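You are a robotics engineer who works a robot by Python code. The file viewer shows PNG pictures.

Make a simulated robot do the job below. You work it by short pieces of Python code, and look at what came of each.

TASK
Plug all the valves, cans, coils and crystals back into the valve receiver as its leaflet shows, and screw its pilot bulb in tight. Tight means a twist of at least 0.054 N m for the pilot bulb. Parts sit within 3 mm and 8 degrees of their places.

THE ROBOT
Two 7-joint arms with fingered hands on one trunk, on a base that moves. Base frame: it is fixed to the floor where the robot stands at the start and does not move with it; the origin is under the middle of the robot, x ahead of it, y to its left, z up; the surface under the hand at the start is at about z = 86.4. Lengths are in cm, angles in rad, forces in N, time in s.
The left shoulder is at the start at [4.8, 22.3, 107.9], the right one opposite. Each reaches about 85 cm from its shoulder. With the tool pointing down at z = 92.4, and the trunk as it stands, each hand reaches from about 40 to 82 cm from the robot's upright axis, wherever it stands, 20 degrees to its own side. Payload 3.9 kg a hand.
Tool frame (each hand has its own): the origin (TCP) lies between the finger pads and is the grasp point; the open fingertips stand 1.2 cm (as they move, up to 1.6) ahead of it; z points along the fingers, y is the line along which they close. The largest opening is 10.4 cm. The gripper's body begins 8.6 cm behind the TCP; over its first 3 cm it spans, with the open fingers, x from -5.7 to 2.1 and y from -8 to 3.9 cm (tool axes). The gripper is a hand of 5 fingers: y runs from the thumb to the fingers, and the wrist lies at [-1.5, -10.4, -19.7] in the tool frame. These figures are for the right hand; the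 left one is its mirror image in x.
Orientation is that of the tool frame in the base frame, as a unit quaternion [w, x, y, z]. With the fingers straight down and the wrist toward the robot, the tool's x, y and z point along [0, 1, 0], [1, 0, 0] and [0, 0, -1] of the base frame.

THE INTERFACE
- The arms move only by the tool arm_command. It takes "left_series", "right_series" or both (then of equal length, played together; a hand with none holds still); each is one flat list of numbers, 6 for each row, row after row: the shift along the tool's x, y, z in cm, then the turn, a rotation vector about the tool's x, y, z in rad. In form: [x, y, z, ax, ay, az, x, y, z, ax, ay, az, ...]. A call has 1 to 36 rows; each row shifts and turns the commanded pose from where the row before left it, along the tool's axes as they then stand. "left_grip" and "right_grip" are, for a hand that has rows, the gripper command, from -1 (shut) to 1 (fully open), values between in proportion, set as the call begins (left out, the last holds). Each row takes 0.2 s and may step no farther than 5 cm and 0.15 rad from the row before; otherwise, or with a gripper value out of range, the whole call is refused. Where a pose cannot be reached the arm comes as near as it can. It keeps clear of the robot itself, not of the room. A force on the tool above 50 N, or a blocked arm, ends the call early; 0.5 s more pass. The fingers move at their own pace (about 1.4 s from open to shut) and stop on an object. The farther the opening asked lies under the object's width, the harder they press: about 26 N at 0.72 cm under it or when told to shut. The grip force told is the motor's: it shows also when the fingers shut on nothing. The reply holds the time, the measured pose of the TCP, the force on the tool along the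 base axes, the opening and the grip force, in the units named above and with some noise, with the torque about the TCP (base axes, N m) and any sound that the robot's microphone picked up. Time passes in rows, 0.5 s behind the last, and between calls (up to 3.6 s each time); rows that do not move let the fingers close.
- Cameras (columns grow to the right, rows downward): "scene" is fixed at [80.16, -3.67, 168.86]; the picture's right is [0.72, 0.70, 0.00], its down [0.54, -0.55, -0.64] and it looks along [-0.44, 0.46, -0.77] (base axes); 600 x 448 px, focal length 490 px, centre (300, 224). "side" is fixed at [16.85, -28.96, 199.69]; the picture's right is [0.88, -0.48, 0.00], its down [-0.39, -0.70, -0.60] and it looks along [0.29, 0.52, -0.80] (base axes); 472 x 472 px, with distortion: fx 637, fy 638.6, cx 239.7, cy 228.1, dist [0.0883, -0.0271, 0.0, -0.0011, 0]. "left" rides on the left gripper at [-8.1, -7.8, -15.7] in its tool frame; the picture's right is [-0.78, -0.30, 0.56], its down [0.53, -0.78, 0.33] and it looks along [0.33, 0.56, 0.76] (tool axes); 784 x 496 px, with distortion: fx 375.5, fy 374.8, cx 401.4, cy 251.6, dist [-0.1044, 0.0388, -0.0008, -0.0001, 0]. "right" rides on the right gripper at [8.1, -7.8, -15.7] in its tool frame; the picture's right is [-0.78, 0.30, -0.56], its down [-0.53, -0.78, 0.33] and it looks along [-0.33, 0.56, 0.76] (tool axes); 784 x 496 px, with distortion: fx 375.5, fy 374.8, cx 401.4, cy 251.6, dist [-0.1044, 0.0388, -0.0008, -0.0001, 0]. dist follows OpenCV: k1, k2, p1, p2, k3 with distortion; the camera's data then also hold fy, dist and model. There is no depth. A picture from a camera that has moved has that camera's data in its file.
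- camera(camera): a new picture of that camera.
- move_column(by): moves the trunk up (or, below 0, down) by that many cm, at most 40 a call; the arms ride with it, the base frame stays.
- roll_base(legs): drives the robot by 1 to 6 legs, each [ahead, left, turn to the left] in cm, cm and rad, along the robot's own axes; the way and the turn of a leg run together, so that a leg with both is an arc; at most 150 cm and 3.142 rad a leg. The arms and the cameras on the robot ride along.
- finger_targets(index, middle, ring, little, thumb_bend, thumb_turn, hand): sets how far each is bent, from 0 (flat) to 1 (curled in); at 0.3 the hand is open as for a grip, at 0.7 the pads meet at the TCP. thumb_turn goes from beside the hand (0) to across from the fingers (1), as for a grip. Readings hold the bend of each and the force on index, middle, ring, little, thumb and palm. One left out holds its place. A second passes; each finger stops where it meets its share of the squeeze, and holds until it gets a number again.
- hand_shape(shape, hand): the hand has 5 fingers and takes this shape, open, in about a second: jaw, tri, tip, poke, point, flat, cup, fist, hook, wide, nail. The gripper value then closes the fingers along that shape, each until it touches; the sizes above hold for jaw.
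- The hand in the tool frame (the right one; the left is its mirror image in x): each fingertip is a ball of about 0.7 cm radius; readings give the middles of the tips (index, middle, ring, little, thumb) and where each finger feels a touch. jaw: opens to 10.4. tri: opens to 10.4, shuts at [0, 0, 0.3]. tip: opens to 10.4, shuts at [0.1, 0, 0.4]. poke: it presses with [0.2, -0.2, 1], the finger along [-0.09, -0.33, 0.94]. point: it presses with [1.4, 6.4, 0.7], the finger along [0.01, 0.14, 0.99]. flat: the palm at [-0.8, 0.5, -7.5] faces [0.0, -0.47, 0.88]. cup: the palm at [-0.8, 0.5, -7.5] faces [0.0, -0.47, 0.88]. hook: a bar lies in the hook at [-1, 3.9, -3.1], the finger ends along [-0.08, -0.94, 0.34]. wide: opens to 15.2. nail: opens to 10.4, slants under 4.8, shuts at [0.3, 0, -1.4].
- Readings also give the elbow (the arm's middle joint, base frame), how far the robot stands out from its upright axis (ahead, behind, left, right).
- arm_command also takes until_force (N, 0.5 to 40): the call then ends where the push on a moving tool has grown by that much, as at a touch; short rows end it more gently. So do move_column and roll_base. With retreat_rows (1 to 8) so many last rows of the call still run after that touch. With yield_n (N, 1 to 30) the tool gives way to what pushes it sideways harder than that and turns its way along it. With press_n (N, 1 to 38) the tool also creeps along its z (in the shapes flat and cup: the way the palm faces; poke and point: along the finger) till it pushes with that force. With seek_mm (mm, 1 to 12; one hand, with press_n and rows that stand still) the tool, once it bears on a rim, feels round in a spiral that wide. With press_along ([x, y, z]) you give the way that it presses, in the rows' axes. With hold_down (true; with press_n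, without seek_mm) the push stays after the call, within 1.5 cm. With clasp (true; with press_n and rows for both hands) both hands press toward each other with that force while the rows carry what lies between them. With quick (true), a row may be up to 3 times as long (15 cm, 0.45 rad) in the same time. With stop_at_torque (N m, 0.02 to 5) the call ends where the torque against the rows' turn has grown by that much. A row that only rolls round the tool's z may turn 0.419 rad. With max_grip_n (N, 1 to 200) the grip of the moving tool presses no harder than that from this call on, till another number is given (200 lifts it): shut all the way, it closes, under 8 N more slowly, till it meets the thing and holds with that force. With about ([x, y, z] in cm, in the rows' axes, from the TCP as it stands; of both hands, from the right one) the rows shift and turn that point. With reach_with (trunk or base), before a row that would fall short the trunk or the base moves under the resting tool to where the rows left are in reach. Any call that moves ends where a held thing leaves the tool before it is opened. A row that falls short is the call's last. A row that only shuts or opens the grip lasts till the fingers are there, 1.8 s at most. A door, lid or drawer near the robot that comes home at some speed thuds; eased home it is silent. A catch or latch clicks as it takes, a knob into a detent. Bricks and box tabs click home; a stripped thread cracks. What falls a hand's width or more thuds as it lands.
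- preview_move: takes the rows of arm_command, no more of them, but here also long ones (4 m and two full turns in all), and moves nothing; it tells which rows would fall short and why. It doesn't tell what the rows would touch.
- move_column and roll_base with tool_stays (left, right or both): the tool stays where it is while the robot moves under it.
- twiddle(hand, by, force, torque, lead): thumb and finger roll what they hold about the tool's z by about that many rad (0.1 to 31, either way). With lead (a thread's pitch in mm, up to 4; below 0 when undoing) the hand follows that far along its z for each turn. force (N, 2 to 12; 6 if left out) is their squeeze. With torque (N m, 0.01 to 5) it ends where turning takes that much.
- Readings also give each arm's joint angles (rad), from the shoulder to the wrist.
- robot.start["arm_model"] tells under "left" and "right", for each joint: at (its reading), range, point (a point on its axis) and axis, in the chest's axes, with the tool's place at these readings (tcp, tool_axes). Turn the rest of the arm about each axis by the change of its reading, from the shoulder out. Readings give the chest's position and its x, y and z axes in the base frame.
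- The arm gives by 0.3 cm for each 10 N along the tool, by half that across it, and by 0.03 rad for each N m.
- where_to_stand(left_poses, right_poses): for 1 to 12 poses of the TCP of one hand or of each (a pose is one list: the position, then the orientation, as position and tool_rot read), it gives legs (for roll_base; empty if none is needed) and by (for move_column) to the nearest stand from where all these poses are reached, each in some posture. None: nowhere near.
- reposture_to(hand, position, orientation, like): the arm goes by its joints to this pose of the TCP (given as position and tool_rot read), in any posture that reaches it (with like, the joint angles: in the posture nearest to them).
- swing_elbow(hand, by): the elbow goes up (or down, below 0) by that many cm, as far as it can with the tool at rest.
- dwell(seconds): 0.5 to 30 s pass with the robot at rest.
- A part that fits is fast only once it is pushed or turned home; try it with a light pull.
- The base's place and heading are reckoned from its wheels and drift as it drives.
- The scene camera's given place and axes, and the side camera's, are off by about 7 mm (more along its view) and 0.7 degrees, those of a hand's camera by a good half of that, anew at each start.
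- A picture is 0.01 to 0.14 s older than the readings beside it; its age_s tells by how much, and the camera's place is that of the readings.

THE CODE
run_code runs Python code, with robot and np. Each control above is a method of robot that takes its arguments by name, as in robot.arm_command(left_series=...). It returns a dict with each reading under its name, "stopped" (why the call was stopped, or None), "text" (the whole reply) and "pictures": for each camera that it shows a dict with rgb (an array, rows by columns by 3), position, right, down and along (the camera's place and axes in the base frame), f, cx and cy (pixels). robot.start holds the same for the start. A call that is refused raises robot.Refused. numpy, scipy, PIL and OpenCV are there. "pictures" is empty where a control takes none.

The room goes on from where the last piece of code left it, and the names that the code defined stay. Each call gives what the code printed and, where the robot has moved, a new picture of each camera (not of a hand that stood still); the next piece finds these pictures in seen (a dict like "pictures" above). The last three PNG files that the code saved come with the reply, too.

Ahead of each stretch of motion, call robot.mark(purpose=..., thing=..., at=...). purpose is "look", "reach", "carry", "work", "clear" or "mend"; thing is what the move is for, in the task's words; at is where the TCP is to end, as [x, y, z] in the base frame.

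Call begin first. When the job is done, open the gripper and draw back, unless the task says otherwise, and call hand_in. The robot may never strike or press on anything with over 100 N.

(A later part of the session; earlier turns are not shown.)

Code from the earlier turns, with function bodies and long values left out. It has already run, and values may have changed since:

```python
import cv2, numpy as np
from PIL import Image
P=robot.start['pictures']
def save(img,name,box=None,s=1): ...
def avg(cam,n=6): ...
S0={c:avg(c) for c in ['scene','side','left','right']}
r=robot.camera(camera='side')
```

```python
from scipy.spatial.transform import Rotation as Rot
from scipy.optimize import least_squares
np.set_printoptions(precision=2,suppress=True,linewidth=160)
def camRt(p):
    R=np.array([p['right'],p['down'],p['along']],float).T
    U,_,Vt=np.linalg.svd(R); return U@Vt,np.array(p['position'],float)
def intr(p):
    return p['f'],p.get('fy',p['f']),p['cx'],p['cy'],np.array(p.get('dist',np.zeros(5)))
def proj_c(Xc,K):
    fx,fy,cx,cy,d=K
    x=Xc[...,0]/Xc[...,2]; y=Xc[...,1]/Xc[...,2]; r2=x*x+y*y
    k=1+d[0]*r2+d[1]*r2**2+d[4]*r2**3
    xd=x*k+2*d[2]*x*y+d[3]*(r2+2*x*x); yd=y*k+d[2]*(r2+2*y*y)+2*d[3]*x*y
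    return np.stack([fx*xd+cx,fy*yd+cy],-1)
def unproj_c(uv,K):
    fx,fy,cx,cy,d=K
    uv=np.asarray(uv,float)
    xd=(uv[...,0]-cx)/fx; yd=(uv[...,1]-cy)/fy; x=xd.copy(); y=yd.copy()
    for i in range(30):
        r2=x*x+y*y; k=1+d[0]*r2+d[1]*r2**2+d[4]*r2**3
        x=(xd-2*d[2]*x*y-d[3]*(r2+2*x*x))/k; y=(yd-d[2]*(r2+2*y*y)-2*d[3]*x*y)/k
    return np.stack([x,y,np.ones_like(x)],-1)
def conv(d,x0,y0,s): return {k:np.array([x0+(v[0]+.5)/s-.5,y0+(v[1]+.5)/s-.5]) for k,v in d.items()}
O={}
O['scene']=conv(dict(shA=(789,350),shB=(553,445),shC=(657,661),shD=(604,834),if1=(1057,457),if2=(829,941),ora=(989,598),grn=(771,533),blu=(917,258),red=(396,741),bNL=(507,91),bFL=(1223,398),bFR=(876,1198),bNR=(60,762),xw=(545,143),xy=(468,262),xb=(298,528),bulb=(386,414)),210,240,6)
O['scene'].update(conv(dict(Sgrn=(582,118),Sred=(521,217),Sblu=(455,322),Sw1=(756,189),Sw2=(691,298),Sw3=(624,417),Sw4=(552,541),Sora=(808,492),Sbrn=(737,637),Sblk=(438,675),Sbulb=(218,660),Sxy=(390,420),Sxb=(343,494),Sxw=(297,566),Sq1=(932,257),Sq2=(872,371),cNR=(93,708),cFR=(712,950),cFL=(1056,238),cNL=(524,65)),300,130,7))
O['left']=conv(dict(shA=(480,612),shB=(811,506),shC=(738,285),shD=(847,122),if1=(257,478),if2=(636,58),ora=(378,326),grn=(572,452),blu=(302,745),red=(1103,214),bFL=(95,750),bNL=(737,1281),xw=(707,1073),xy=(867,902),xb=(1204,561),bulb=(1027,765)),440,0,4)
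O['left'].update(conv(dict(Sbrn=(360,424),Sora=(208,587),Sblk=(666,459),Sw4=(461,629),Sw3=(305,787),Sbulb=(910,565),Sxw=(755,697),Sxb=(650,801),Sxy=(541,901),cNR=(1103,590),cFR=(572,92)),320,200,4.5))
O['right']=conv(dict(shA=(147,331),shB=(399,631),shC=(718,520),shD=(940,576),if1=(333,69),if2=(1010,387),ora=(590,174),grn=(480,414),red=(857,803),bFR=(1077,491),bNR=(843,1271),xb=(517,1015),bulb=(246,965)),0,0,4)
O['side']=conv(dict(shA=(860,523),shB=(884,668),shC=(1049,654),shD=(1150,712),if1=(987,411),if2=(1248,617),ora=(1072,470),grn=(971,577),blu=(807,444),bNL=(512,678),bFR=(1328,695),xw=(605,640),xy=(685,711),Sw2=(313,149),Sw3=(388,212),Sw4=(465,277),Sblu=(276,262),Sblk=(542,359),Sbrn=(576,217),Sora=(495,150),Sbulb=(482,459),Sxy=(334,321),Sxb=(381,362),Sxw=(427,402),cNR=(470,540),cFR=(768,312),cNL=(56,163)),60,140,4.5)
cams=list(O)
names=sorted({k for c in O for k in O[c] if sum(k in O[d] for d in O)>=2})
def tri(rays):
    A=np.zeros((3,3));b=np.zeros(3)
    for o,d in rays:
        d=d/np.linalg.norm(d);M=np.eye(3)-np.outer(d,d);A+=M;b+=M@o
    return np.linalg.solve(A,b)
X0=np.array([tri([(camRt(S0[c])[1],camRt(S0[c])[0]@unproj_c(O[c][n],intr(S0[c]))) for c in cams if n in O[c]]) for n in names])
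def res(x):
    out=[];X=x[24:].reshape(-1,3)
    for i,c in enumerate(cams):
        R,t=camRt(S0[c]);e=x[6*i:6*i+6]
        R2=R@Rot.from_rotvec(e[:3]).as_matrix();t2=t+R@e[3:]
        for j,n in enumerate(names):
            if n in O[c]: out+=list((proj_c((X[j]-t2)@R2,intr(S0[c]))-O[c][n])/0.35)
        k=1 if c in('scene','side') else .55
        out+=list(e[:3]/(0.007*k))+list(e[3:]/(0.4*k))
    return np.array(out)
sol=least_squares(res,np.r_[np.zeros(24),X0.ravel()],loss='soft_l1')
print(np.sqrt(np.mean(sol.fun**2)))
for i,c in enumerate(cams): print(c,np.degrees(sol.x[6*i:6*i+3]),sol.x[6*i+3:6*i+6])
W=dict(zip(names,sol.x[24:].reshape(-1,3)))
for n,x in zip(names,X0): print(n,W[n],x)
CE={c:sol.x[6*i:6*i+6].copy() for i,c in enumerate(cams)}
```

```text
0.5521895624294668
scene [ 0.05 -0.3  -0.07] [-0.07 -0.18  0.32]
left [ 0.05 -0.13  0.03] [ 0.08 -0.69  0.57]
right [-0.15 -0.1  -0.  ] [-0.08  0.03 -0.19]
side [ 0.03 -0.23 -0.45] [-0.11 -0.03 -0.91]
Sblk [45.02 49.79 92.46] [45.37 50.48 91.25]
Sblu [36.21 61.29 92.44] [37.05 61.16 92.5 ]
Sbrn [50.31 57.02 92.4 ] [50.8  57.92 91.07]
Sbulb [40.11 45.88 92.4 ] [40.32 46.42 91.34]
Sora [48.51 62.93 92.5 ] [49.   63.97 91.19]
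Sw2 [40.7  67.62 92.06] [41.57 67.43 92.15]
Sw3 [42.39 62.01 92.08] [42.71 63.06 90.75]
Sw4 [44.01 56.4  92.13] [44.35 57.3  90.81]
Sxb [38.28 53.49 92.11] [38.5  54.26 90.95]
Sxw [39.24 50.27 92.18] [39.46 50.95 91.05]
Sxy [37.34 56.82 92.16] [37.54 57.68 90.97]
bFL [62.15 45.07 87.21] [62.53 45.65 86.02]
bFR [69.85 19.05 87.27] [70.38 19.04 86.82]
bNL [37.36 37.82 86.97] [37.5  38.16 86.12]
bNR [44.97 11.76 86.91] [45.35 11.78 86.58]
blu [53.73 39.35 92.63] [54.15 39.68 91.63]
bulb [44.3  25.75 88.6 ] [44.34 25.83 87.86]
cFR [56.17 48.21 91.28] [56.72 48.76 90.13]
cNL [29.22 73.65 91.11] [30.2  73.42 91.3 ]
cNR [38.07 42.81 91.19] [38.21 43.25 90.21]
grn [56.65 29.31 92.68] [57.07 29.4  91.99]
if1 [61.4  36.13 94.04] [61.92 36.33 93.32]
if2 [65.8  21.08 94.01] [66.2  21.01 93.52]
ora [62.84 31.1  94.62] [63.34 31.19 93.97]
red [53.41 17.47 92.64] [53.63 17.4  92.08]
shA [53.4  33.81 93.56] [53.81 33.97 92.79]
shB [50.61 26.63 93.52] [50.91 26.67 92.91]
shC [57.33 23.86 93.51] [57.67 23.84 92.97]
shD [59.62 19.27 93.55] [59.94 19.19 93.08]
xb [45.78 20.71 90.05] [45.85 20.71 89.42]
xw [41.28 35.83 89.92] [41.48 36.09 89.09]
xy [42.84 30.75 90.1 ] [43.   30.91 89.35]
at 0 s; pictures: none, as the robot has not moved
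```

```python
import time
def ray(c,uv):
    R,t=camRt(S0[c]);e=CE[c]
    R2=R@Rot.from_rotvec(e[:3]).as_matrix();t2=t+R@e[3:]
    return t2,R2@unproj_c(uv,intr(S0[c]))
def onz(o,d,z): return o+d*(z-o[2])/d[2]
for n,z in dict(Sgrn=92.45,Sred=92.45,Sw1=92.1,Sq1=91.9,Sq2=91.9,cFL=91.2).items(): W[n]=onz(*ray('scene',O['scene'][n]),z)
ex=conv(dict(v1=(724,185),v2=(651,310),v3=(487,588),v4=(197,642),big=(1139,262),blk=(909,763)),210,240,6)
el=conv(dict(v1=(490,880),v2=(636,728),v3=(940,405),big=(88,552),blk=(505,187)),440,0,4)
er=conv(dict(v2=(45,545),v3=(622,738),v4=(773,1060),blk=(811,282)),0,0,4)
for n in ex:
    rs=[ray('scene',ex[n])]+([ray('left',el[n])] if n in el else [])+([ray('right',er[n])] if n in er else [])
    W[n]=tri(rs)
th=np.radians(16.1);TT=Rot.from_euler('z',th).as_matrix()
for n in sorted(W): print(n,W[n],W[n]@TT)
def qdown(yaw):
    R=Rot.from_euler('z',yaw).as_matrix()@np.array([[0,1,0],[1,0,0],[0,0,-1.]]).T
    q=Rot.from_matrix(R).as_quat(); return [q[3],q[0],q[1],q[2]]
poses=[]
for n,z in dict(Sq1=98,Sgrn=96,Sbulb=93,Sbrn=99,if2=93,v4=90,xw=89,big=94).items(): poses.append([W[n][0],W[n][1],z]+qdown(th))
for n,z in dict(Sq1=110,Sgrn=108,if2=110,v4=105).items(): poses.append([W[n][0],W[n][1],z]+qdown(th))
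print(robot.where_to_stand(left_poses=poses)['text'])
print(robot.where_to_stand(right_poses=poses)['text'])
```

```text
Sblk [45.02 49.79 92.46] [57.06 35.35 92.46]
Sblu [36.21 61.29 92.44] [51.79 48.84 92.44]
Sbrn [50.31 57.02 92.4 ] [64.14 40.83 92.4 ]
Sbulb [40.11 45.88 92.4 ] [51.26 32.96 92.4 ]
Sgrn [33.15 71.58 92.45] [51.7  59.58 92.45]
Sora [48.51 62.93 92.5 ] [64.06 47.01 92.5 ]
Sq1 [45.05 74.67 91.9 ] [63.99 59.25 91.9 ]
Sq2 [46.64 69.09 91.9 ] [63.97 53.45 91.9 ]
Sred [34.7  66.43 92.45] [51.77 54.2  92.45]
Sw1 [39.17 73.14 92.1 ] [57.92 59.41 92.1 ]
Sw2 [40.7  67.62 92.06] [57.86 53.68 92.06]
Sw3 [42.39 62.01 92.08] [57.92 47.82 92.08]
Sw4 [44.01 56.4  92.13] [57.92 41.98 92.13]
Sxb [38.28 53.49 92.11] [51.61 40.78 92.11]
Sxw [39.24 50.27 92.18] [51.64 37.42 92.18]
Sxy [37.34 56.82 92.16] [51.63 44.24 92.16]
bFL [62.15 45.07 87.21] [72.21 26.07 87.21]
bFR [69.85 19.05 87.27] [72.39 -1.07 87.27]
bNL [37.36 37.82 86.97] [46.38 25.97 86.97]
bNR [44.97 11.76 86.91] [46.47 -1.17 86.91]
big [59.96 41.09 97.2 ] [69.01 22.85 97.2 ]
blk [64.3  26.07 94.48] [69.    7.22 94.48]
blu [53.73 39.35 92.63] [62.53 22.9  92.63]
bulb [44.3  25.75 88.6 ] [49.7  12.45 88.6 ]
cFL [47.12 78.94 91.2 ] [67.16 62.78 91.2 ]
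cFR [56.17 48.21 91.28] [67.33 30.74 91.28]
cNL [29.22 73.65 91.11] [48.5  62.66 91.11]
cNR [38.07 42.81 91.19] [48.45 30.57 91.19]
grn [56.65 29.31 92.68] [62.55 12.45 92.68]
if1 [61.4  36.13 94.04] [69.01 17.68 94.04]
if2 [65.8  21.08 94.01] [69.06  2.01 94.01]
ora [62.84 31.1  94.62] [69.   12.45 94.62]
red [53.41 17.47 92.64] [56.16  1.97 92.64]
shA [53.4  33.81 93.56] [60.68 17.67 93.56]
shB [50.61 26.63 93.52] [56.   11.55 93.52]
shC [57.33 23.86 93.51] [61.7   7.03 93.51]
shD [59.62 19.27 93.55] [62.62  1.98 93.55]
v1 [47.5  37.45 92.17] [56.03 22.81 92.17]
v2 [48.94 32.53 92.05] [56.04 17.68 92.05]
v3 [51.87 22.51 92.08] [56.08  7.24 92.08]
v4 [47.17 15.7  92.01] [49.67  2.   92.01]
xb [45.78 20.71 90.05] [49.73  7.2  90.05]
xw [41.28 35.83 89.92] [49.6  22.97 89.92]
xy [42.84 30.75 90.1 ] [49.69 17.67 90.1 ]
legs: [[7.5, 7.5, 0.0]]
by: 10.0
legs: [[0.0, 52.5, 0.0], [0.0, 0.0, 0.262]]
by: 10.0
at 0 s; pictures: scene, side
```

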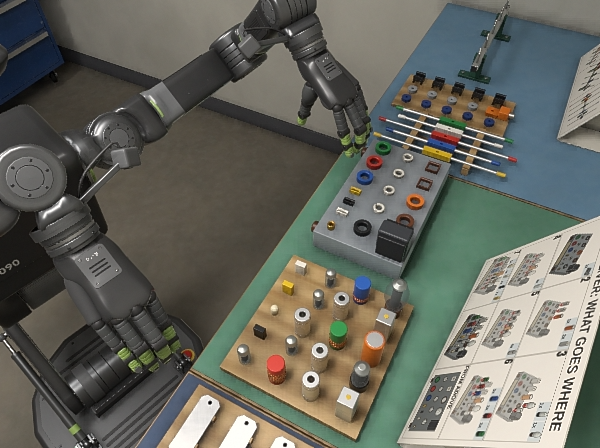

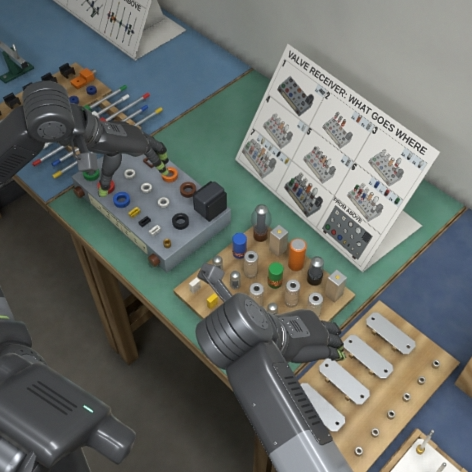

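```python
AM=robot.start['arm_model']
def fk(side,q,chest=None):
    m=AM[side];R=np.eye(3);t=np.zeros(3);pts=[]
    for i in range(7):
        p=np.array(m['point'][i]);a=np.array(m['axis'][i]);a=a/np.linalg.norm(a)
        pts.append(R@p+t)
        Ri=Rot.from_rotvec(a*(q[i]-m['at'][i])).as_matrix()
        t=t+R@(p-Ri@p);R=R@Ri
    tcp=R@np.array(m['tcp'])+t;Rt=R@np.array(m['tool_axes']).T
    pts=np.array(pts)
    if chest is not None:
        Rc,pc=chest;tcp=Rc@tcp+pc;Rt=Rc@Rt;pts=pts@Rc.T+pc
    return tcp,Rt,pts
Rc0=np.array(robot.start['chest axes']).T;pc0=np.array(robot.start['chest position'])
print(fk('left',robot.start['left_joint angles'],(Rc0,pc0)))
def Rdown(yaw): return Rot.from_euler('z',yaw).as_matrix()@np.array([[0,1,0],[1,0,0],[0,0,-1.]]).T
def ik(side,p,R,chest,q0):
    rg=np.array(AM[side]['range'])
    def f(q):
        t,Rt,_=fk(side,q,chest)
        return np.r_[t-p,30*Rot.from_matrix(Rt.T@R).as_rotvec(),0.1*(q-q0)]
    s=least_squares(f,q0,bounds=(rg[:,0]+.02,rg[:,1]-.02))
    return s.x,np.linalg.norm(s.fun[:6])
q0=np.array(robot.start['left_joint angles'])
for st in [(7.5,7.5,0,10),(4,9,0.15,10),(3,8,0.28,10)]:
    Rz=Rot.from_euler('z',st[2]).as_matrix();ch=(Rz@Rc0,Rz@pc0+np.array([st[0],st[1],st[3]]))
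    print(st)
    for n,z in dict(Sq1=98,Sgrn=96,Sbulb=93,Sbrn=99,if2=93,v4=90,xw=89,big=94).items():
        for zz in (z,110):
            q,e=ik('left',np.array([W[n][0],W[n][1],zz]),Rdown(th),ch,q0)
            print(n,zz,q,round(e,2),fk('left',q,ch)[2][3])
for uv in [(190,372),(250,290),(305,212)]: print(onz(*ray('scene',uv),86.4)@TT)
for uv in [(398,441),(488,259)]: print(onz(*ray('scene',uv),86.6)@TT)
print(tri([ray('side',(287.5,44)),ray('left',(193,108))])@TT)
```

```text
(array([ 36.13,  47.16, 112.48]), array([[ 0.,  1., -0.],
       [ 1., -0.,  0.],
       [ 0., -0., -1.]]), array([[  4.75,  15.29, 107.87],
       [  4.75,  22.24, 107.86],
       [  4.15,  32.02, 108.62],
       [  4.17,  54.82, 111.79],
       [ 11.23,  54.15, 118.67],
       [ 25.69,  48.63, 132.21],
       [ 28.99,  48.63, 127.82]]))
(7.5, 7.5, 0, 10)
Sq1 98 [ 0.04  1.06  0.8   1.5   1.04 -1.49 -0.19] 0.0 [ 12.29  58.98 102.95]
Sq1 110 [ 0.94  1.87 -0.71  1.43  1.8  -1.08 -0.07] 0.0 [  7.12  61.4  124.83]
Sgrn 96 [ 1.24  2.18 -1.48  1.82  1.87 -0.58 -0.17] 0.0 [ -3.04  57.68 125.78]
Sgrn 110 [ 1.35  2.2  -1.09  1.76  1.88 -1.07 -0.11] 0.0 [ -4.29  57.2  124.92]
Sbulb 93 [ 0.75  1.89 -1.01  2.49  0.74 -0.89  1.38] 0.54 [  8.15  61.41 125.42]
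Sbulb 110 [ 1.03  1.97 -0.52  2.43  1.53 -1.24  0.96] 0.0 [  3.99  60.25 126.69]
Sbrn 99 [ 0.1   1.11  0.44  1.99  0.97 -1.52  0.43] 0.0 [ 13.68  59.44 103.96]
Sbrn 110 [ 0.43  1.35  0.29  1.91  1.19 -1.64  0.49] 0.0 [ 16.08  61.81 112.  ]
if2 93 [ 1.07  0.4  -0.85  1.7   0.38 -1.73  1.04] 0.0 [ 37.8   41.24 100.77]
if2 110 [-1.13  2.55  1.52  1.68  1.2  -1.51  1.36] 0.98 [ 39.19  46.47 126.31]
v4 90 [ 1.19  0.51 -1.38  2.28  0.53 -1.99  1.75] 0.0 [ 38.27  43.89 103.71]
v4 110 [-0.99  2.55  1.57  2.27  1.41 -1.72  1.9 ] 1.57 [ 37.62  46.47 130.24]
xw 89 [ 0.28  1.18 -0.46  2.49  0.52 -1.53  1.26] 2.5 [ 16.06  59.65 104.89]
xw 110 [ 0.18  2.06  0.37  2.49  1.57 -1.25  1.39] 1.16 [ 13.35  58.23 134.11]
big 94 [ 0.78  0.92 -0.48  1.95  0.66 -1.56  0.83] 0.0 [ 26.09  55.16 102.38]
big 110 [ 1.24  0.89 -0.52  1.88  0.87 -1.89  0.77] 0.0 [ 32.12  54.64 109.95]
(4, 9, 0.15, 10)
Sq1 98 [ 0.62  1.29 -0.19  1.4   1.25 -1.19  0.02] 0.0 [  6.76  63.65 110.49]
Sq1 110 [ 1.1   1.23 -0.29  1.33  1.17 -1.54 -0.03] 0.0 [ 11.24  63.62 112.96]
Sgrn 96 [-0.04  0.94  0.77  1.81  1.06 -1.52 -0.1 ] 0.0 [-0.31 58.5  99.78]
Sgrn 110 [ 0.32  1.17  0.7   1.74  1.16 -1.81 -0.01] 0.0 [  4.39  62.58 106.79]
Sbulb 93 [ 0.37  1.14 -0.26  2.36  0.74 -1.48  0.92] 0.0 [  6.14  61.64 104.44]
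Sbulb 110 [ 0.02  2.02  0.36  2.29  1.49 -1.09  1.1 ] 0.0 [  4.47  61.05 132.52]
Sbrn 99 [ 0.82  1.07 -0.37  1.82  0.93 -1.45  0.51] 0.0 [ 12.82  61.54 106.39]
Sbrn 110 [ 1.17  1.03 -0.42  1.75  1.01 -1.71  0.46] 0.0 [ 17.17  61.43 110.51]
if2 93 [ 1.21  0.14 -0.95  1.35  0.37 -1.58  0.96] 0.0 [ 33.91  38.87 103.32]
if2 110 [ 1.56  0.11 -0.91  1.29  0.61 -1.79  0.92] 0.0 [ 37.3   38.48 114.34]
v4 90 [ 0.94  0.2  -1.09  2.03  0.22 -1.99  1.27] 0.0 [28.46 39.99 96.06]
v4 110 [-1.05  2.55  1.57  2.17  1.31 -1.52  1.7 ] 6.8 [ 28.71  52.15 128.56]
xw 89 [ 0.55  0.8  -0.62  2.38  0.4  -1.72  1.03] 0.0 [12.92 55.7  96.78]
xw 110 [-0.19  2.37  0.61  2.35  1.53 -0.99  1.49] 0.0 [ 11.17  54.77 140.47]
big 94 [ 1.02  0.61 -0.69  1.68  0.57 -1.54  0.73] 0.0 [ 24.88  52.63 101.77]
big 110 [ 1.4   0.59 -0.7   1.62  0.76 -1.81  0.7 ] 0.0 [ 29.61  52.74 111.  ]
(3, 8, 0.28, 10)
Sq1 98 [ 1.02  1.   -0.41  1.22  1.08 -1.3  -0.09] 0.0 [  8.63  61.1  107.84]
Sq1 110 [ 1.37  0.97 -0.46  1.14  1.04 -1.55 -0.11] 0.0 [ 12.12  61.36 113.2 ]
Sgrn 96 [ 0.16  1.23  0.25  1.69  1.23 -1.23  0.03] 0.0 [ -4.98  61.1  107.31]
Sgrn 110 [ 0.79  1.39 -0.12  1.62  1.39 -1.47  0.07] 0.0 [ -2.43  63.09 114.31]
Sbulb 93 [ 0.65  0.93 -0.48  2.21  0.7  -1.55  0.78] 0.0 [  5.54  58.54 100.99]
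Sbulb 110 [-0.23  2.24  0.51  2.15  1.56 -0.89  1.07] 0.0 [  3.19  57.21 137.11]
Sbrn 99 [ 1.03  0.84 -0.53  1.65  0.85 -1.47  0.41] 0.0 [ 12.92  58.7  105.19]
Sbrn 110 [ 1.32  0.81 -0.56  1.58  0.93 -1.68  0.38] 0.0 [ 16.49  58.96 110.73]
if2 93 [ 1.27 -0.04 -0.99  1.14  0.39 -1.46  0.89] 0.0 [ 31.19  36.31 105.23]
if2 110 [ 1.61 -0.07 -0.94  1.07  0.61 -1.66  0.84] 0.0 [ 33.76  36.01 116.16]
v4 90 [ 0.97  0.1  -1.12  1.91  0.23 -1.9   1.19] 0.0 [25.08 38.99 96.69]
v4 110 [-1.08  2.55  1.57  2.15  1.27 -1.38  1.59] 9.79 [ 22.18  54.06 127.84]
xw 89 [ 0.69  0.66 -0.73  2.24  0.41 -1.69  0.92] 0.0 [10.85 53.24 95.96]
xw 110 [-0.32  2.52  0.68  2.21  1.56 -0.88  1.42] 0.0 [  9.14  51.7  141.86]
big 94 [ 1.13  0.43 -0.78  1.49  0.55 -1.47  0.65] 0.0 [ 23.24  49.95 102.69]
big 110 [ 1.47  0.41 -0.78  1.42  0.74 -1.71  0.62] 0.0 [ 27.12  50.34 112.33]
[42.29 -4.26 86.4 ]
[42.68 14.9  86.4 ]
[42.75 37.91 86.4 ]
[78.42  2.03 86.6 ]
[81.93 44.11 86.6 ]
[ 96.45  42.46 112.63]
at 0 s; pictures: none, as the robot has not moved
```

```python
rg=np.array(AM['left']['range'])
AX=np.array(AM['left']['axis']);AX/=np.linalg.norm(AX,axis=1)[:,None]
def ikm(p,R,chest,q0,w=0.5):
    def f(q):
        t,Rt,pts=fk('left',q,chest)
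        m=np.minimum(q-rg[:,0],rg[:,1]-q)
        return np.r_[3*(t-p),90*Rot.from_matrix(Rt.T@R).as_rotvec(),w*np.maximum(0,0.7-m)**2*4,0.02*(q-q0),0.1*max(0,103-pts[3][2])]
    s=least_squares(f,q0,bounds=(rg[:,0]+.001,rg[:,1]-.001),max_nfev=40)
    return s.x,np.linalg.norm(s.fun[:6])/3
qs=np.array([0.8,0.9,-0.4,1.8,0.8,-1.5,0.6])
tests=[('Sq1',97),('Sq1',107),('Sbulb',93),('Sbulb',104),('if2',93),('if2',106),('v4',90),('v4',102),('xw',89),('xw',102)]
t0=time.time()
for st in [(0,0,0,10),(0,6,0,10),(0,10,0,10),(0,10,0.14,10),(-1,6,0.28,10),(0,10,0.28,10),(0,10,0.14,16),(2,5,0.28,16),(0,10,0.14,5)]:
    Rz=Rot.from_euler('z',st[2]).as_matrix();ch=(Rz@Rc0,Rz@pc0+np.array([st[0],st[1],st[3]]))
    out=[]
    for n,zz in tests:
        q,e=ikm(np.array([W[n][0],W[n][1],zz]),Rdown(th),ch,qs)
        m=np.minimum(q-rg[:,0],rg[:,1]-q)
        out.append('%s:j%d %.2f e%.1f'%(n,m.argmin()+1,m.min(),e))
    print(st,' | '.join(out))
print(time.time()-t0)
```

```text
(0, 0, 0, 10) Sq1:j6 0.75 e0.0 | Sq1:j6 0.59 e0.0 | Sbulb:j4 0.37 e0.0 | Sbulb:j4 0.37 e0.0 | if2:j6 0.63 e0.0 | if2:j6 0.50 e0.0 | v4:j4 0.38 e0.0 | v4:j4 0.35 e0.0 | xw:j4 0.24 e0.0 | xw:j4 0.20 e0.0
(0, 6, 0, 10) Sq1:j6 0.69 e0.0 | Sq1:j6 0.62 e0.0 | Sbulb:j4 0.24 e0.0 | Sbulb:j4 0.24 e0.0 | if2:j6 0.64 e0.0 | if2:j6 0.53 e0.0 | v4:j4 0.45 e0.0 | v4:j4 0.42 e0.0 | xw:j4 0.17 e0.0 | xw:j4 0.13 e0.0
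(0, 10, 0, 10) Sq1:j6 0.67 e0.0 | Sq1:j6 0.66 e0.0 | Sbulb:j4 0.17 e0.0 | Sbulb:j4 0.17 e0.0 | if2:j6 0.66 e0.0 | if2:j6 0.62 e0.0 | v4:j6 0.41 e0.0 | v4:j4 0.49 e0.0 | xw:j4 0.15 e0.0 | xw:j4 0.11 e0.0
(0, 10, 0.14, 10) Sq1:j6 0.69 e0.0 | Sq1:j6 0.57 e0.0 | Sbulb:j4 0.26 e0.0 | Sbulb:j4 0.27 e0.0 | if2:j2 0.56 e0.0 | if2:j2 0.55 e0.0 | v4:j6 0.55 e0.0 | v4:j4 0.61 e0.0 | xw:j4 0.26 e0.0 | xw:j4 0.22 e0.0
(-1, 6, 0.28, 10) Sq1:j6 0.73 e0.0 | Sq1:j6 0.60 e0.0 | Sbulb:j4 0.47 e0.0 | Sbulb:j4 0.47 e0.0 | if2:j2 0.38 e0.0 | if2:j2 0.37 e0.0 | v4:j6 0.59 e0.0 | v4:j2 0.61 e0.0 | xw:j4 0.42 e0.0 | xw:j4 0.38 e0.0
(0, 10, 0.28, 10) Sq1:j6 0.69 e0.0 | Sq1:j6 0.57 e0.0 | Sbulb:j4 0.37 e0.0 | Sbulb:j4 0.38 e0.0 | if2:j2 0.32 e0.0 | if2:j2 0.31 e0.0 | v4:j2 0.50 e0.0 | v4:j2 0.50 e0.0 | xw:j4 0.37 e0.0 | xw:j4 0.33 e0.0
(0, 10, 0.14, 16) Sq1:j6 0.80 e0.0 | Sq1:j6 0.65 e0.0 | Sbulb:j4 0.32 e0.0 | Sbulb:j4 0.25 e0.0 | if2:j2 0.54 e0.0 | if2:j2 0.56 e0.0 | v4:j6 0.58 e0.0 | v4:j4 0.60 e0.0 | xw:j4 0.34 e0.0 | xw:j4 0.21 e0.0
(2, 5, 0.28, 16) Sq1:j6 0.82 e0.0 | Sq1:j6 0.66 e0.0 | Sbulb:j4 0.44 e0.0 | Sbulb:j4 0.37 e0.0 | if2:j2 0.48 e0.0 | if2:j2 0.51 e0.0 | v4:j6 0.56 e0.0 | v4:j4 0.57 e0.0 | xw:j4 0.40 e0.0 | xw:j4 0.28 e0.0
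(0, 10, 0.14, 5) Sq1:j6 0.65 e0.0 | Sq1:j6 0.51 e0.0 | Sbulb:j4 0.25 e0.0 | Sbulb:j4 0.32 e0.0 | if2:j2 0.56 e0.0 | if2:j2 0.53 e0.0 | v4:j6 0.60 e0.0 | v4:j6 0.63 e0.0 | xw:j4 0.22 e0.0 | xw:j4 0.25 e0.0
14.015635013580322
at 0 s; pictures: none, as the robot has not moved
```

```python
robot.mark(purpose='reach',thing='orange can',at=[62.8,31.1,93.5])
r=robot.hand_shape(shape='tri',hand='left');print(r['text'])
S1={c:avg(c) for c in ['scene','side','left']}
save(S1['scene']['rgb'],'a.png',(260,20,400,180),7)
save(S1['side']['rgb'],'b.png',(20,80,190,210),7)
```

```text
clock: 0.9
left_position: [36.22, 47.45, 112.23]
left_tool_rot: [0.0, 0.707, 0.707, -0.002]
left_wrist_force: [0.2, 0.8, -0.5]
left_moment: [0.02, 0.0, 0.05]
left_finger_gap: 10.22
left_grasp_force: 0.1
left_shape: tri
left_bend: [0.31, 0.3, 0.93, 0.92, 0.3, 0.97]
left_finger forces: [0.0, 0.1, 0.0, 0.1, 0.0, 0.0]
left_fingertips: [[-0.94, 5.8, 0.33], [0.88, 5.94, 0.4], [2.5, -0.61, -5.15], [3.7, -0.86, -5.64], [0.0, -5.84, 0.19]]
left_joint angles: [0.791, 1.677, 0.113, 1.829, 1.707, -1.665, 0.271]
left_elbow: [4.34, 54.95, 112.05]
right_position: [43.47, 4.53, 111.93]
right_tool_rot: [0.0, 0.707, 0.707, -0.002]
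right_wrist_force: [-0.2, -0.4, -0.2]
right_moment: [0.04, 0.01, 0.0]
right_finger_gap: 10.34
right_grasp_force: 0.2
right_shape: jaw
right_bend: [0.3, 0.3, 0.3, 0.3, 0.3, 0.97]
right_finger forces: [0.1, 0.0, 0.0, 0.0, 0.0, 0.1]
right_fingertips: [[0.62, 5.89, 0.28], [-1.12, 5.9, 0.39], [-2.9, 5.91, -0.06], [-4.32, 5.7, -1.94], [0.0, -5.94, 0.19]]
right_joint angles: [2.274, 0.202, -1.419, 1.702, -1.625, 1.714, -1.653]
right_elbow: [31.69, -27.09, 125.8]
trunk travel left (down, up): [-20.0, 19.1]
robot x, y, heading: [-0.14, 0.1, 0.004]
stands out: [51.0, 41.5, 61.4, 32.4]
chest position: [0.84, 0.18, 108.33]
chest axes: [[0.9913, -0.0003, -0.1319], [0.0, 1.0, -0.0023], [0.1319, 0.0022, 0.9913]]
at 1 s; pictures: scene, side, a.png, b.png
```

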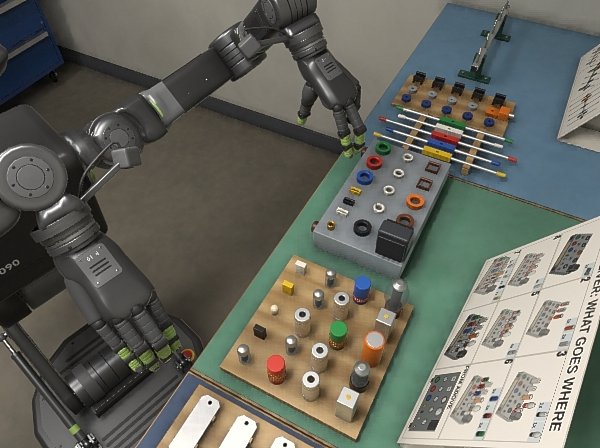

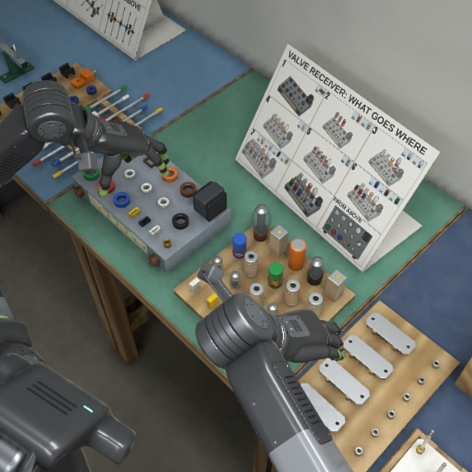

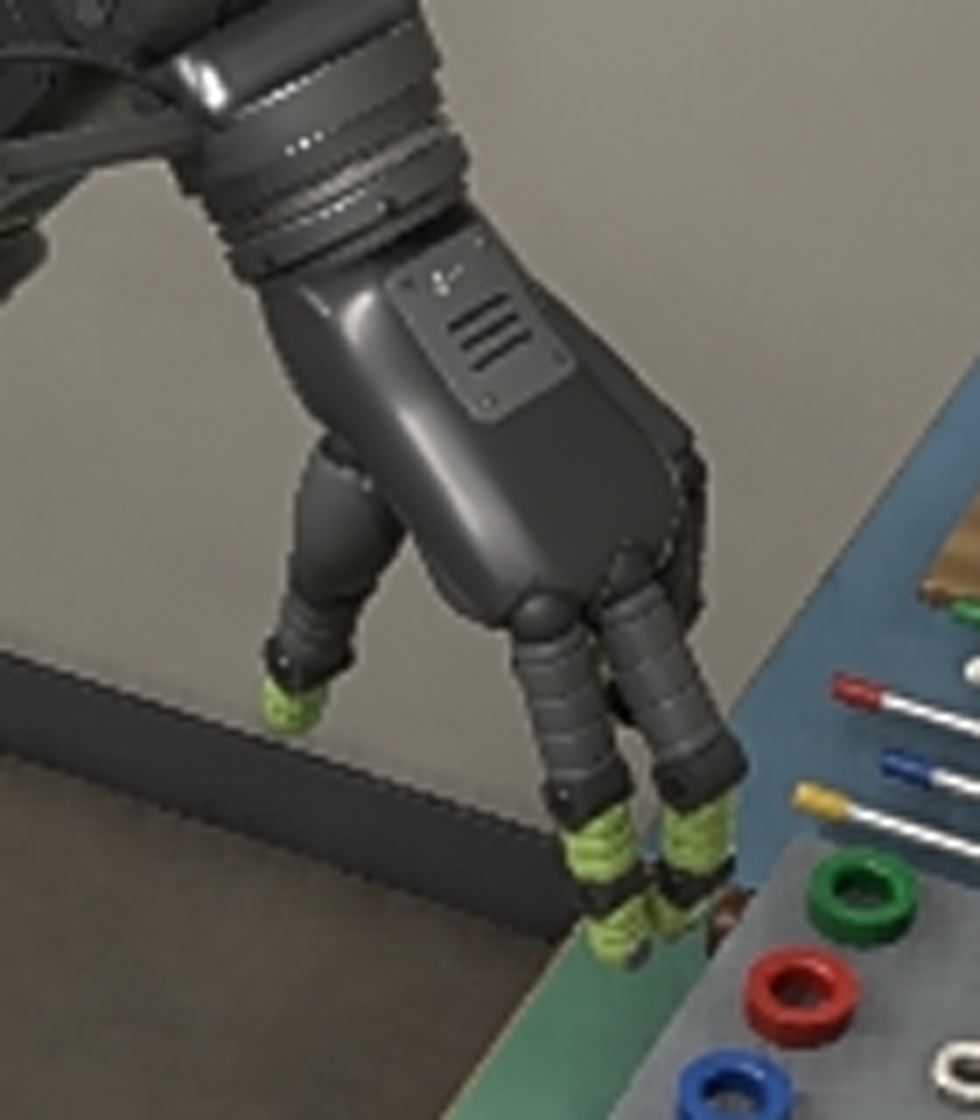

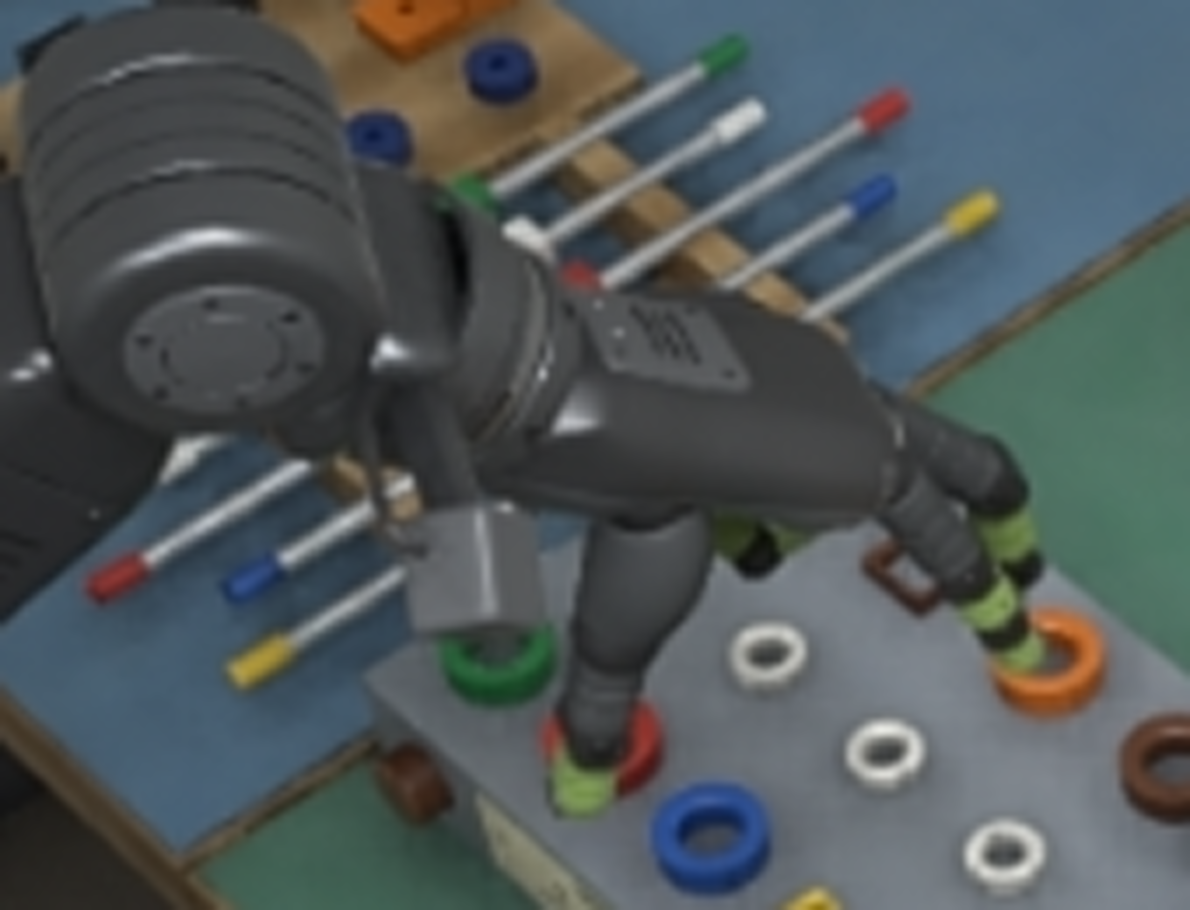

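```python
robot.mark(purpose='reach',thing='orange can',at=[62.8,31.1,93.5])
r=robot.roll_base(legs=[[-0.7,7,0.2]],tool_stays='both');print(r['text'])
r=robot.move_column(by=10,tool_stays='both');print(r['text'])
```

```text
clock: 3.5
left_position: [36.46, 47.3, 112.38]
left_tool_rot: [-0.001, 0.708, 0.706, 0.001]
left_wrist_force: [-0.2, -0.3, 0.1]
left_moment: [0.0, -0.02, 0.01]
left_finger_gap: 10.22
left_grasp_force: 0.1
left_shape: tri
left_bend: [0.31, 0.3, 0.95, 0.96, 0.3, 0.97]
left_finger forces: [0.0, 0.1, 0.0, 0.1, 0.0, 0.0]
left_fingertips: [[-0.94, 5.8, 0.33], [0.88, 5.94, 0.4], [2.47, -0.77, -5.48], [3.72, -0.84, -6.06], [-0.05, -5.95, 0.27]]
left_joint angles: [0.045, 2.164, 0.487, 1.859, 2.035, -1.1, 0.353]
left_elbow: [-2.57, 56.69, 126.7]
right_position: [43.5, 4.1, 111.87]
right_tool_rot: [-0.001, 0.708, 0.707, 0.001]
right_wrist_force: [-0.5, -0.4, 0.1]
right_moment: [0.05, 0.02, -0.01]
right_finger_gap: 10.34
right_grasp_force: 0.0
right_shape: jaw
right_bend: [0.3, 0.3, 0.3, 0.3, 0.3, 0.97]
right_finger forces: [0.0, 0.0, 0.0, 0.0, 0.0, 0.1]
right_fingertips: [[0.62, 5.89, 0.28], [-1.12, 5.9, 0.39], [-2.9, 5.91, -0.06], [-4.32, 5.7, -1.94], [0.0, -5.94, 0.19]]
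right_joint angles: [2.272, 0.616, -1.408, 1.958, -1.602, 1.817, -1.649]
right_elbow: [33.84, -26.54, 123.35]
trunk travel left (down, up): [-20.0, 19.1]
robot x, y, heading: [-1.31, 7.08, 0.188]
stands out: [52.7, 41.5, 57.0, 46.1]
chest position: [-0.43, 7.24, 108.26]
chest axes: [[0.9726, 0.1912, -0.132], [-0.193, 0.9812, -0.0011], [0.1293, 0.0266, 0.9912]]
clock: 5.8
left_position: [36.49, 47.27, 112.34]
left_tool_rot: [-0.001, 0.708, 0.706, 0.001]
left_wrist_force: [-0.8, 0.5, 0.3]
left_moment: [0.0, -0.04, 0.01]
left_finger_gap: 10.22
left_grasp_force: 0.1
left_shape: tri
left_bend: [0.31, 0.3, 0.95, 0.96, 0.3, 0.97]
left_finger forces: [0.1, 0.1, 0.0, 0.1, 0.1, 0.1]
left_fingertips: [[-0.94, 5.8, 0.33], [0.88, 5.94, 0.4], [2.47, -0.77, -5.48], [3.72, -0.84, -6.06], [-0.05, -5.95, 0.27]]
left_joint angles: [-0.208, 2.145, 0.356, 1.972, 1.834, -0.824, 0.461]
left_elbow: [-2.67, 57.09, 135.46]
right_position: [43.43, 4.24, 111.93]
right_tool_rot: [-0.001, 0.708, 0.707, 0.001]
right_wrist_force: [-1.2, -0.7, 0.4]
right_moment: [0.0, -0.02, 0.0]
right_finger_gap: 10.34
right_grasp_force: 0.0
right_shape: jaw
right_bend: [0.3, 0.3, 0.3, 0.3, 0.3, 0.97]
right_finger forces: [0.0, 0.0, 0.1, 0.0, 0.0, 0.1]
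right_fingertips: [[0.62, 5.89, 0.28], [-1.12, 5.9, 0.39], [-2.9, 5.91, -0.06], [-4.32, 5.7, -1.94], [0.0, -5.94, 0.19]]
right_joint angles: [2.025, 0.649, -1.583, 2.077, -1.806, 1.644, -1.55]
right_elbow: [32.75, -27.91, 129.5]
trunk travel left (down, up): [-30.0, 9.1]
robot x, y, heading: [-1.31, 7.08, 0.188]
stands out: [52.8, 36.9, 57.6, 46.6]
chest position: [-3.27, 6.61, 118.33]
chest axes: [[0.9806, 0.1929, -0.0339], [-0.1931, 0.9812, -0.0009], [0.0331, 0.0074, 0.9994]]
at 6 s; pictures: scene, right, left, side
```

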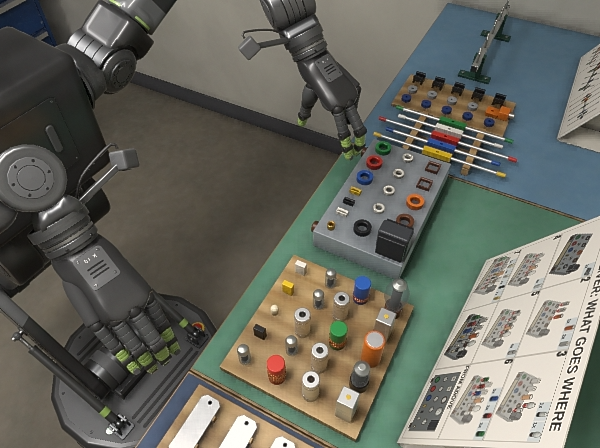

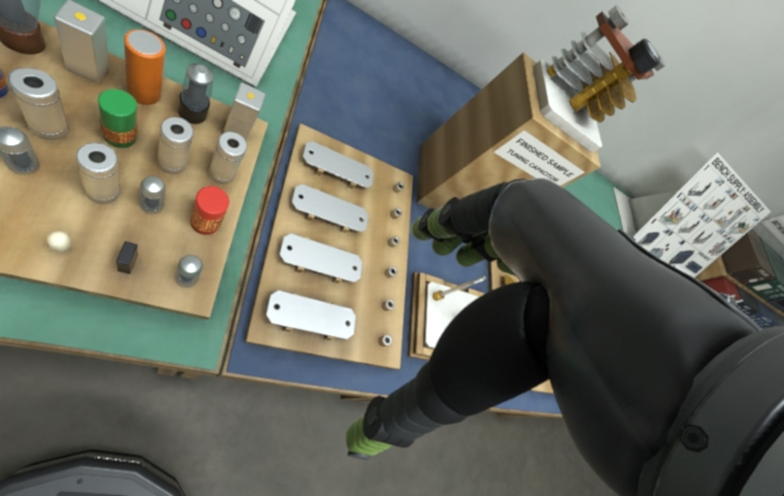

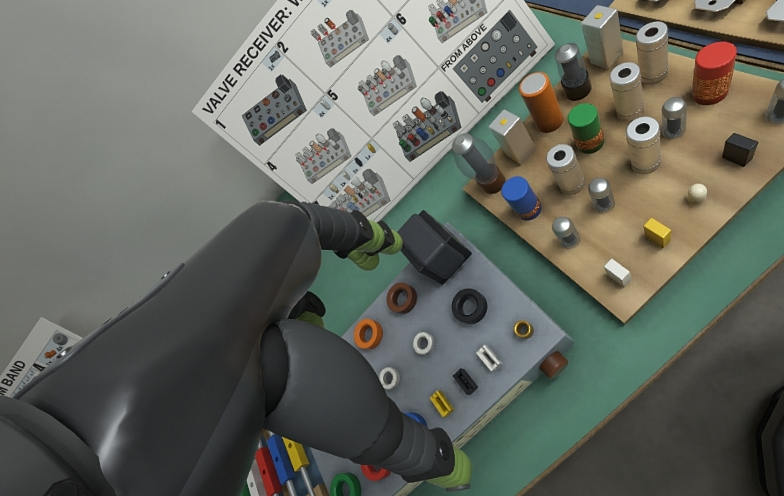

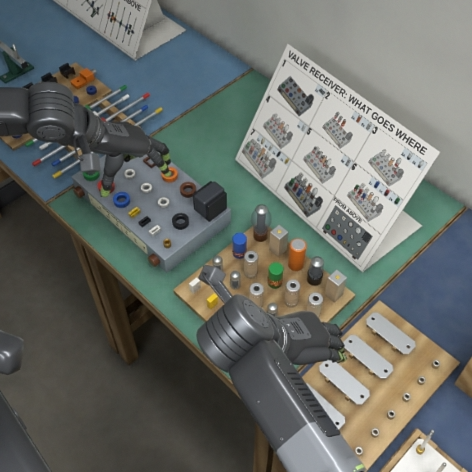

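```python
def q2R(q): return Rot.from_quat([q[1],q[2],q[3],q[0]]).as_matrix()
def R2q(R):
    q=Rot.from_matrix(R).as_quat(); return [q[3],q[0],q[1],q[2]]
LAST=r
def pose(side='left',r=None):
    r=r or LAST
    return np.array(r[side+'_position'],float),q2R(r[side+'_tool_rot'])
def rows_from(p0,R0,pts):
    out=[];p,R=p0,R0
    for p1,R1 in pts:
        out+=list(R.T@(np.array(p1)-p))+list(Rot.from_matrix(R.T@R1).as_rotvec());p,R=np.array(p1),R1
    return [float(x) for x in out]
def Tb(x,y,z): return TT@np.array([x,y,z],float)
p0,R0=pose()
def wp(n,z,yaw=0): return (np.array([W[n][0],W[n][1],z]),Rdown(th+yaw))
seq=[wp('ora',104),wp('ora',93.5),wp('ora',108),wp('Sora',108),wp('Sora',98),wp('Sora',106),wp('if2',106),wp('if2',93),wp('if2',108),wp('Sq1',108),wp('Sq1',97),wp('Sq1',106),wp('v4',104),wp('v4',90),wp('v4',104),wp('Sw1',104),wp('Sw1',95),wp('Sw1',104),wp('xw',100),wp('xw',89),wp('xw',102),wp('Sbulb',102),wp('Sbulb',93),wp('Sgrn',102),wp('Sgrn',96)]
x=robot.preview_move(left_series=rows_from(p0,R0,seq));print(x['text']);print({k:v for k,v in x.items() if k!='text'})
```

```text
Traceback (most recent call last):
  File "code10", line 18, in <module>
    x=robot.preview_move(left_series=rows_from(p0,R0,seq));print(x['text']);print({k:v for k,v in x.items() if k!='text'})
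Refused: row 16 goes too far
at 6 s; pictures: scene, side
```

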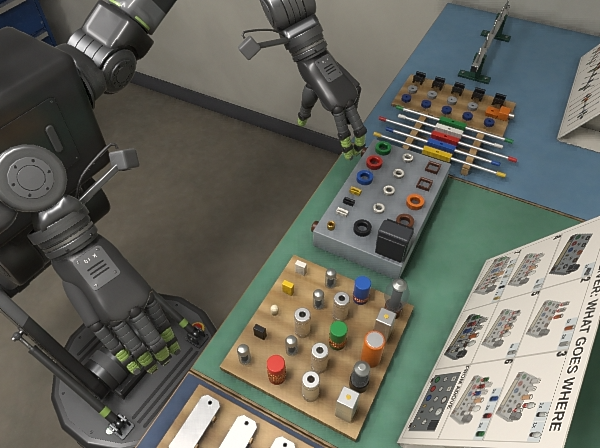

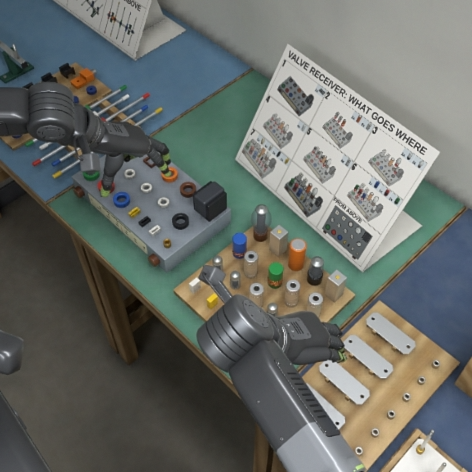

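```python
x=robot.preview_move(left_series=rows_from(p0,R0,seq[:14]));print(x['text']);print({k:v for k,v in x.items() if k!='text'})
x=robot.preview_move(left_series=rows_from(p0,R0,seq[12:]));print(x['text'])
```

```text
left hand would fall short: row 1, 2, 3, 4, 7, 8, 9, 10, 13, 14 (row 1: joint 1, 2 at its end (1 is at the shoulder); short by 8.9 cm and 0.07 rad; another posture of the arm reaches the last pose; with reach_with the robot looks for a place from which the rows are in reach)
left fingertips at the last pose, as now bent (base frame): [[53.0, 16.3, 89.8], [52.6, 18.1, 89.7], [45.8, 17.8, 95.6], [45.4, 18.9, 96.2], [41.4, 13.9, 89.9]]
{'stopped': None, 'left hand would fall short': 'row 1, 2, 3, 4, 7, 8, 9, 10, 13, 14 (row 1: joint 1, 2 at its end (1 is at the shoulder); short by 8.9 cm and 0.07 rad; another posture of the arm reaches the last pose; with reach_with the robot looks for a place from which the rows are in reach)', 'left fingertips at the last pose, as now bent (base frame)': [[53.0, 16.3, 89.8], [52.6, 18.1, 89.7], [45.8, 17.8, 95.6], [45.4, 18.9, 96.2], [41.4, 13.9, 89.9]], 'pictures': {}}
left hand would fall short: row 1, 2, 3, 4 (row 1: joint 1, 2 at its end (1 is at the shoulder); short by 9.9 cm and 0.07 rad; another posture of the arm reaches the last pose; with reach_with the robot looks for a place from which the rows are in reach)
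left fingertips at the last pose, as now bent (base frame): [[39.0, 72.2, 95.9], [38.6, 74.0, 95.8], [31.8, 73.7, 101.7], [31.4, 74.8, 102.3], [27.4, 69.8, 96.0]]
at 6 s; pictures: scene, side
```

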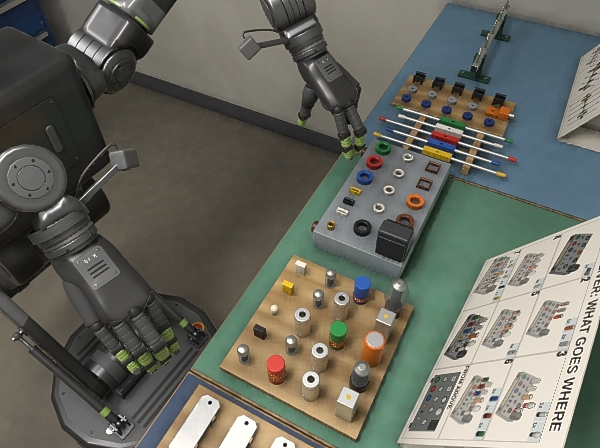

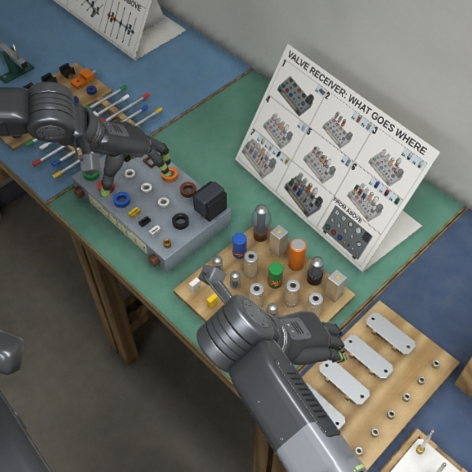

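```python
ch=(np.array(LAST['chest axes']).T,np.array(LAST['chest position']))
qn=np.array(LAST['left_joint angles'])
print(fk('left',qn,ch)[0],LAST['left_position'])
pt,Rt=wp('ora',107)
qt,e=ikm(pt,Rt,ch,qs);print(qt,e,fk('left',qt,ch)[2][3])
for s in np.linspace(0,1,7):
    t,R,pts=fk('left',qn+(qt-qn)*s,ch);print(t,R[:,2],pts[3])
for n,zz in tests:
    q,e=ikm(np.array([W[n][0],W[n][1],zz]),Rdown(th),ch,qs);print(n,zz,q,round(e,2),fk('left',q,ch)[2][3])
for uv in [(421,203),(421,148),(480,190),(416,272),(412,357),(493,262),(640,232),(700,275)]: print(uv,onz(*ray('right',uv),86.6)@TT)
for uv in [(600,175),(527,55),(650,55),(717,155),(770,215)]:
    print(uv,[onz(*ray('right',uv),z)@TT for z in (95,100,105,110)])
```

```text
[ 36.48  47.04 112.41] [36.49, 47.27, 112.34]
[ 1.63  0.3  -1.3   1.04  0.99 -1.36  0.8 ] 2.4427398089217784e-05 [ 26.06  42.84 119.58]
[ 36.48  47.04 112.41] [-0.    0.01 -1.  ] [ -2.83  56.8  135.72]
[ 34.75  59.66 111.76] [ 0.14 -0.14 -0.98] [ -8.39  60.24 127.22]
[ 35.43  64.46 105.01] [ 0.2  -0.31 -0.93] [ -7.6   61.59 117.42]
[41.36 60.82 97.93] [ 0.16 -0.46 -0.87] [ -0.81  60.65 110.05]
[50.02 51.32 95.42] [ 0.05 -0.49 -0.87] [  9.45  57.22 107.85]
[57.7  40.25 98.63] [-0.05 -0.34 -0.94] [ 19.54  51.21 111.54]
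[ 62.84  31.1  107.  ] [-0.  0. -1.] [ 26.06  42.84 119.58]
Sq1 97 [ 1.03  0.85 -0.25  0.9   0.87 -1.29 -0.28] 0.0 [ 10.73  56.67 108.05]
Sq1 107 [ 1.37  0.94 -0.63  0.85  1.06 -1.37 -0.21] 0.0 [ 10.9   58.26 115.19]
Sbulb 93 [ 0.74  1.03 -0.68  2.01  0.77 -1.38  0.82] 0.0 [  3.71  58.41 105.68]
Sbulb 104 [ 1.24  1.11 -0.94  2.01  1.05 -1.5   0.86] 0.0 [  5.73  60.13 113.76]
if2 93 [ 1.5   0.01 -1.56  0.76  0.97 -1.09  0.98] 0.0 [ 28.63  33.74 114.94]
if2 106 [ 1.73  0.   -1.56  0.74  1.16 -1.24  0.88] 0.0 [ 28.57  33.43 122.51]
v4 90 [ 1.52  0.28 -1.74  1.73  0.8  -1.42  1.67] 0.01 [ 26.25  42.14 115.22]
v4 102 [ 1.91  0.27 -1.82  1.76  1.18 -1.37  1.66] 0.0 [ 25.17  41.64 127.54]
xw 89 [ 0.97  0.87 -1.12  2.05  0.61 -1.42  1.16] 0.0 [  9.94  56.12 105.76]
xw 102 [ 1.47  0.92 -1.29  2.09  0.98 -1.53  1.2 ] 0.0 [ 12.26  57.61 115.96]
(421, 203) [ 70.87 -26.16  86.6 ]
(421, 148) [ 81.92 -25.53  86.6 ]
(480, 190) [ 79.45 -39.34  86.6 ]
(416, 272) [ 58.92 -25.97  86.6 ]
(412, 357) [ 46.8  -26.15  86.6 ]
(493, 262) [ 65.51 -42.    86.6 ]
(640, 232) [  95.6  -106.85   86.6 ]
(700, 275) [  94.32 -151.62   86.6 ]
(600, 175) [array([ 93.36, -69.93,  95.  ]), array([ 84.84, -58.87, 100.  ]), array([ 76.32, -47.82, 105.  ]), array([ 67.8 , -36.76, 110.  ])]
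(527, 55) [array([117.  , -47.79,  95.  ]), array([104.86, -40.12, 100.  ]), array([ 92.72, -32.46, 105.  ]), array([ 80.58, -24.79, 110.  ])]
(650, 55) [array([ 207.73, -151.33,   95.  ]), array([ 181.7 , -127.81,  100.  ]), array([ 155.67, -104.29,  105.  ]), array([129.63, -80.77, 110.  ])]
(717, 155) [array([ 176.72, -208.85,   95.  ]), array([ 155.43, -176.53,  100.  ]), array([ 134.15, -144.2 ,  105.  ]), array([ 112.86, -111.87,  110.  ])]
(770, 215) [array([ 175.4 , -296.81,   95.  ]), array([ 154.31, -251.01,  100.  ]), array([ 133.23, -205.22,  105.  ]), array([ 112.15, -159.42,  110.  ])]
at 6 s; pictures: none, as the robot has not moved
```

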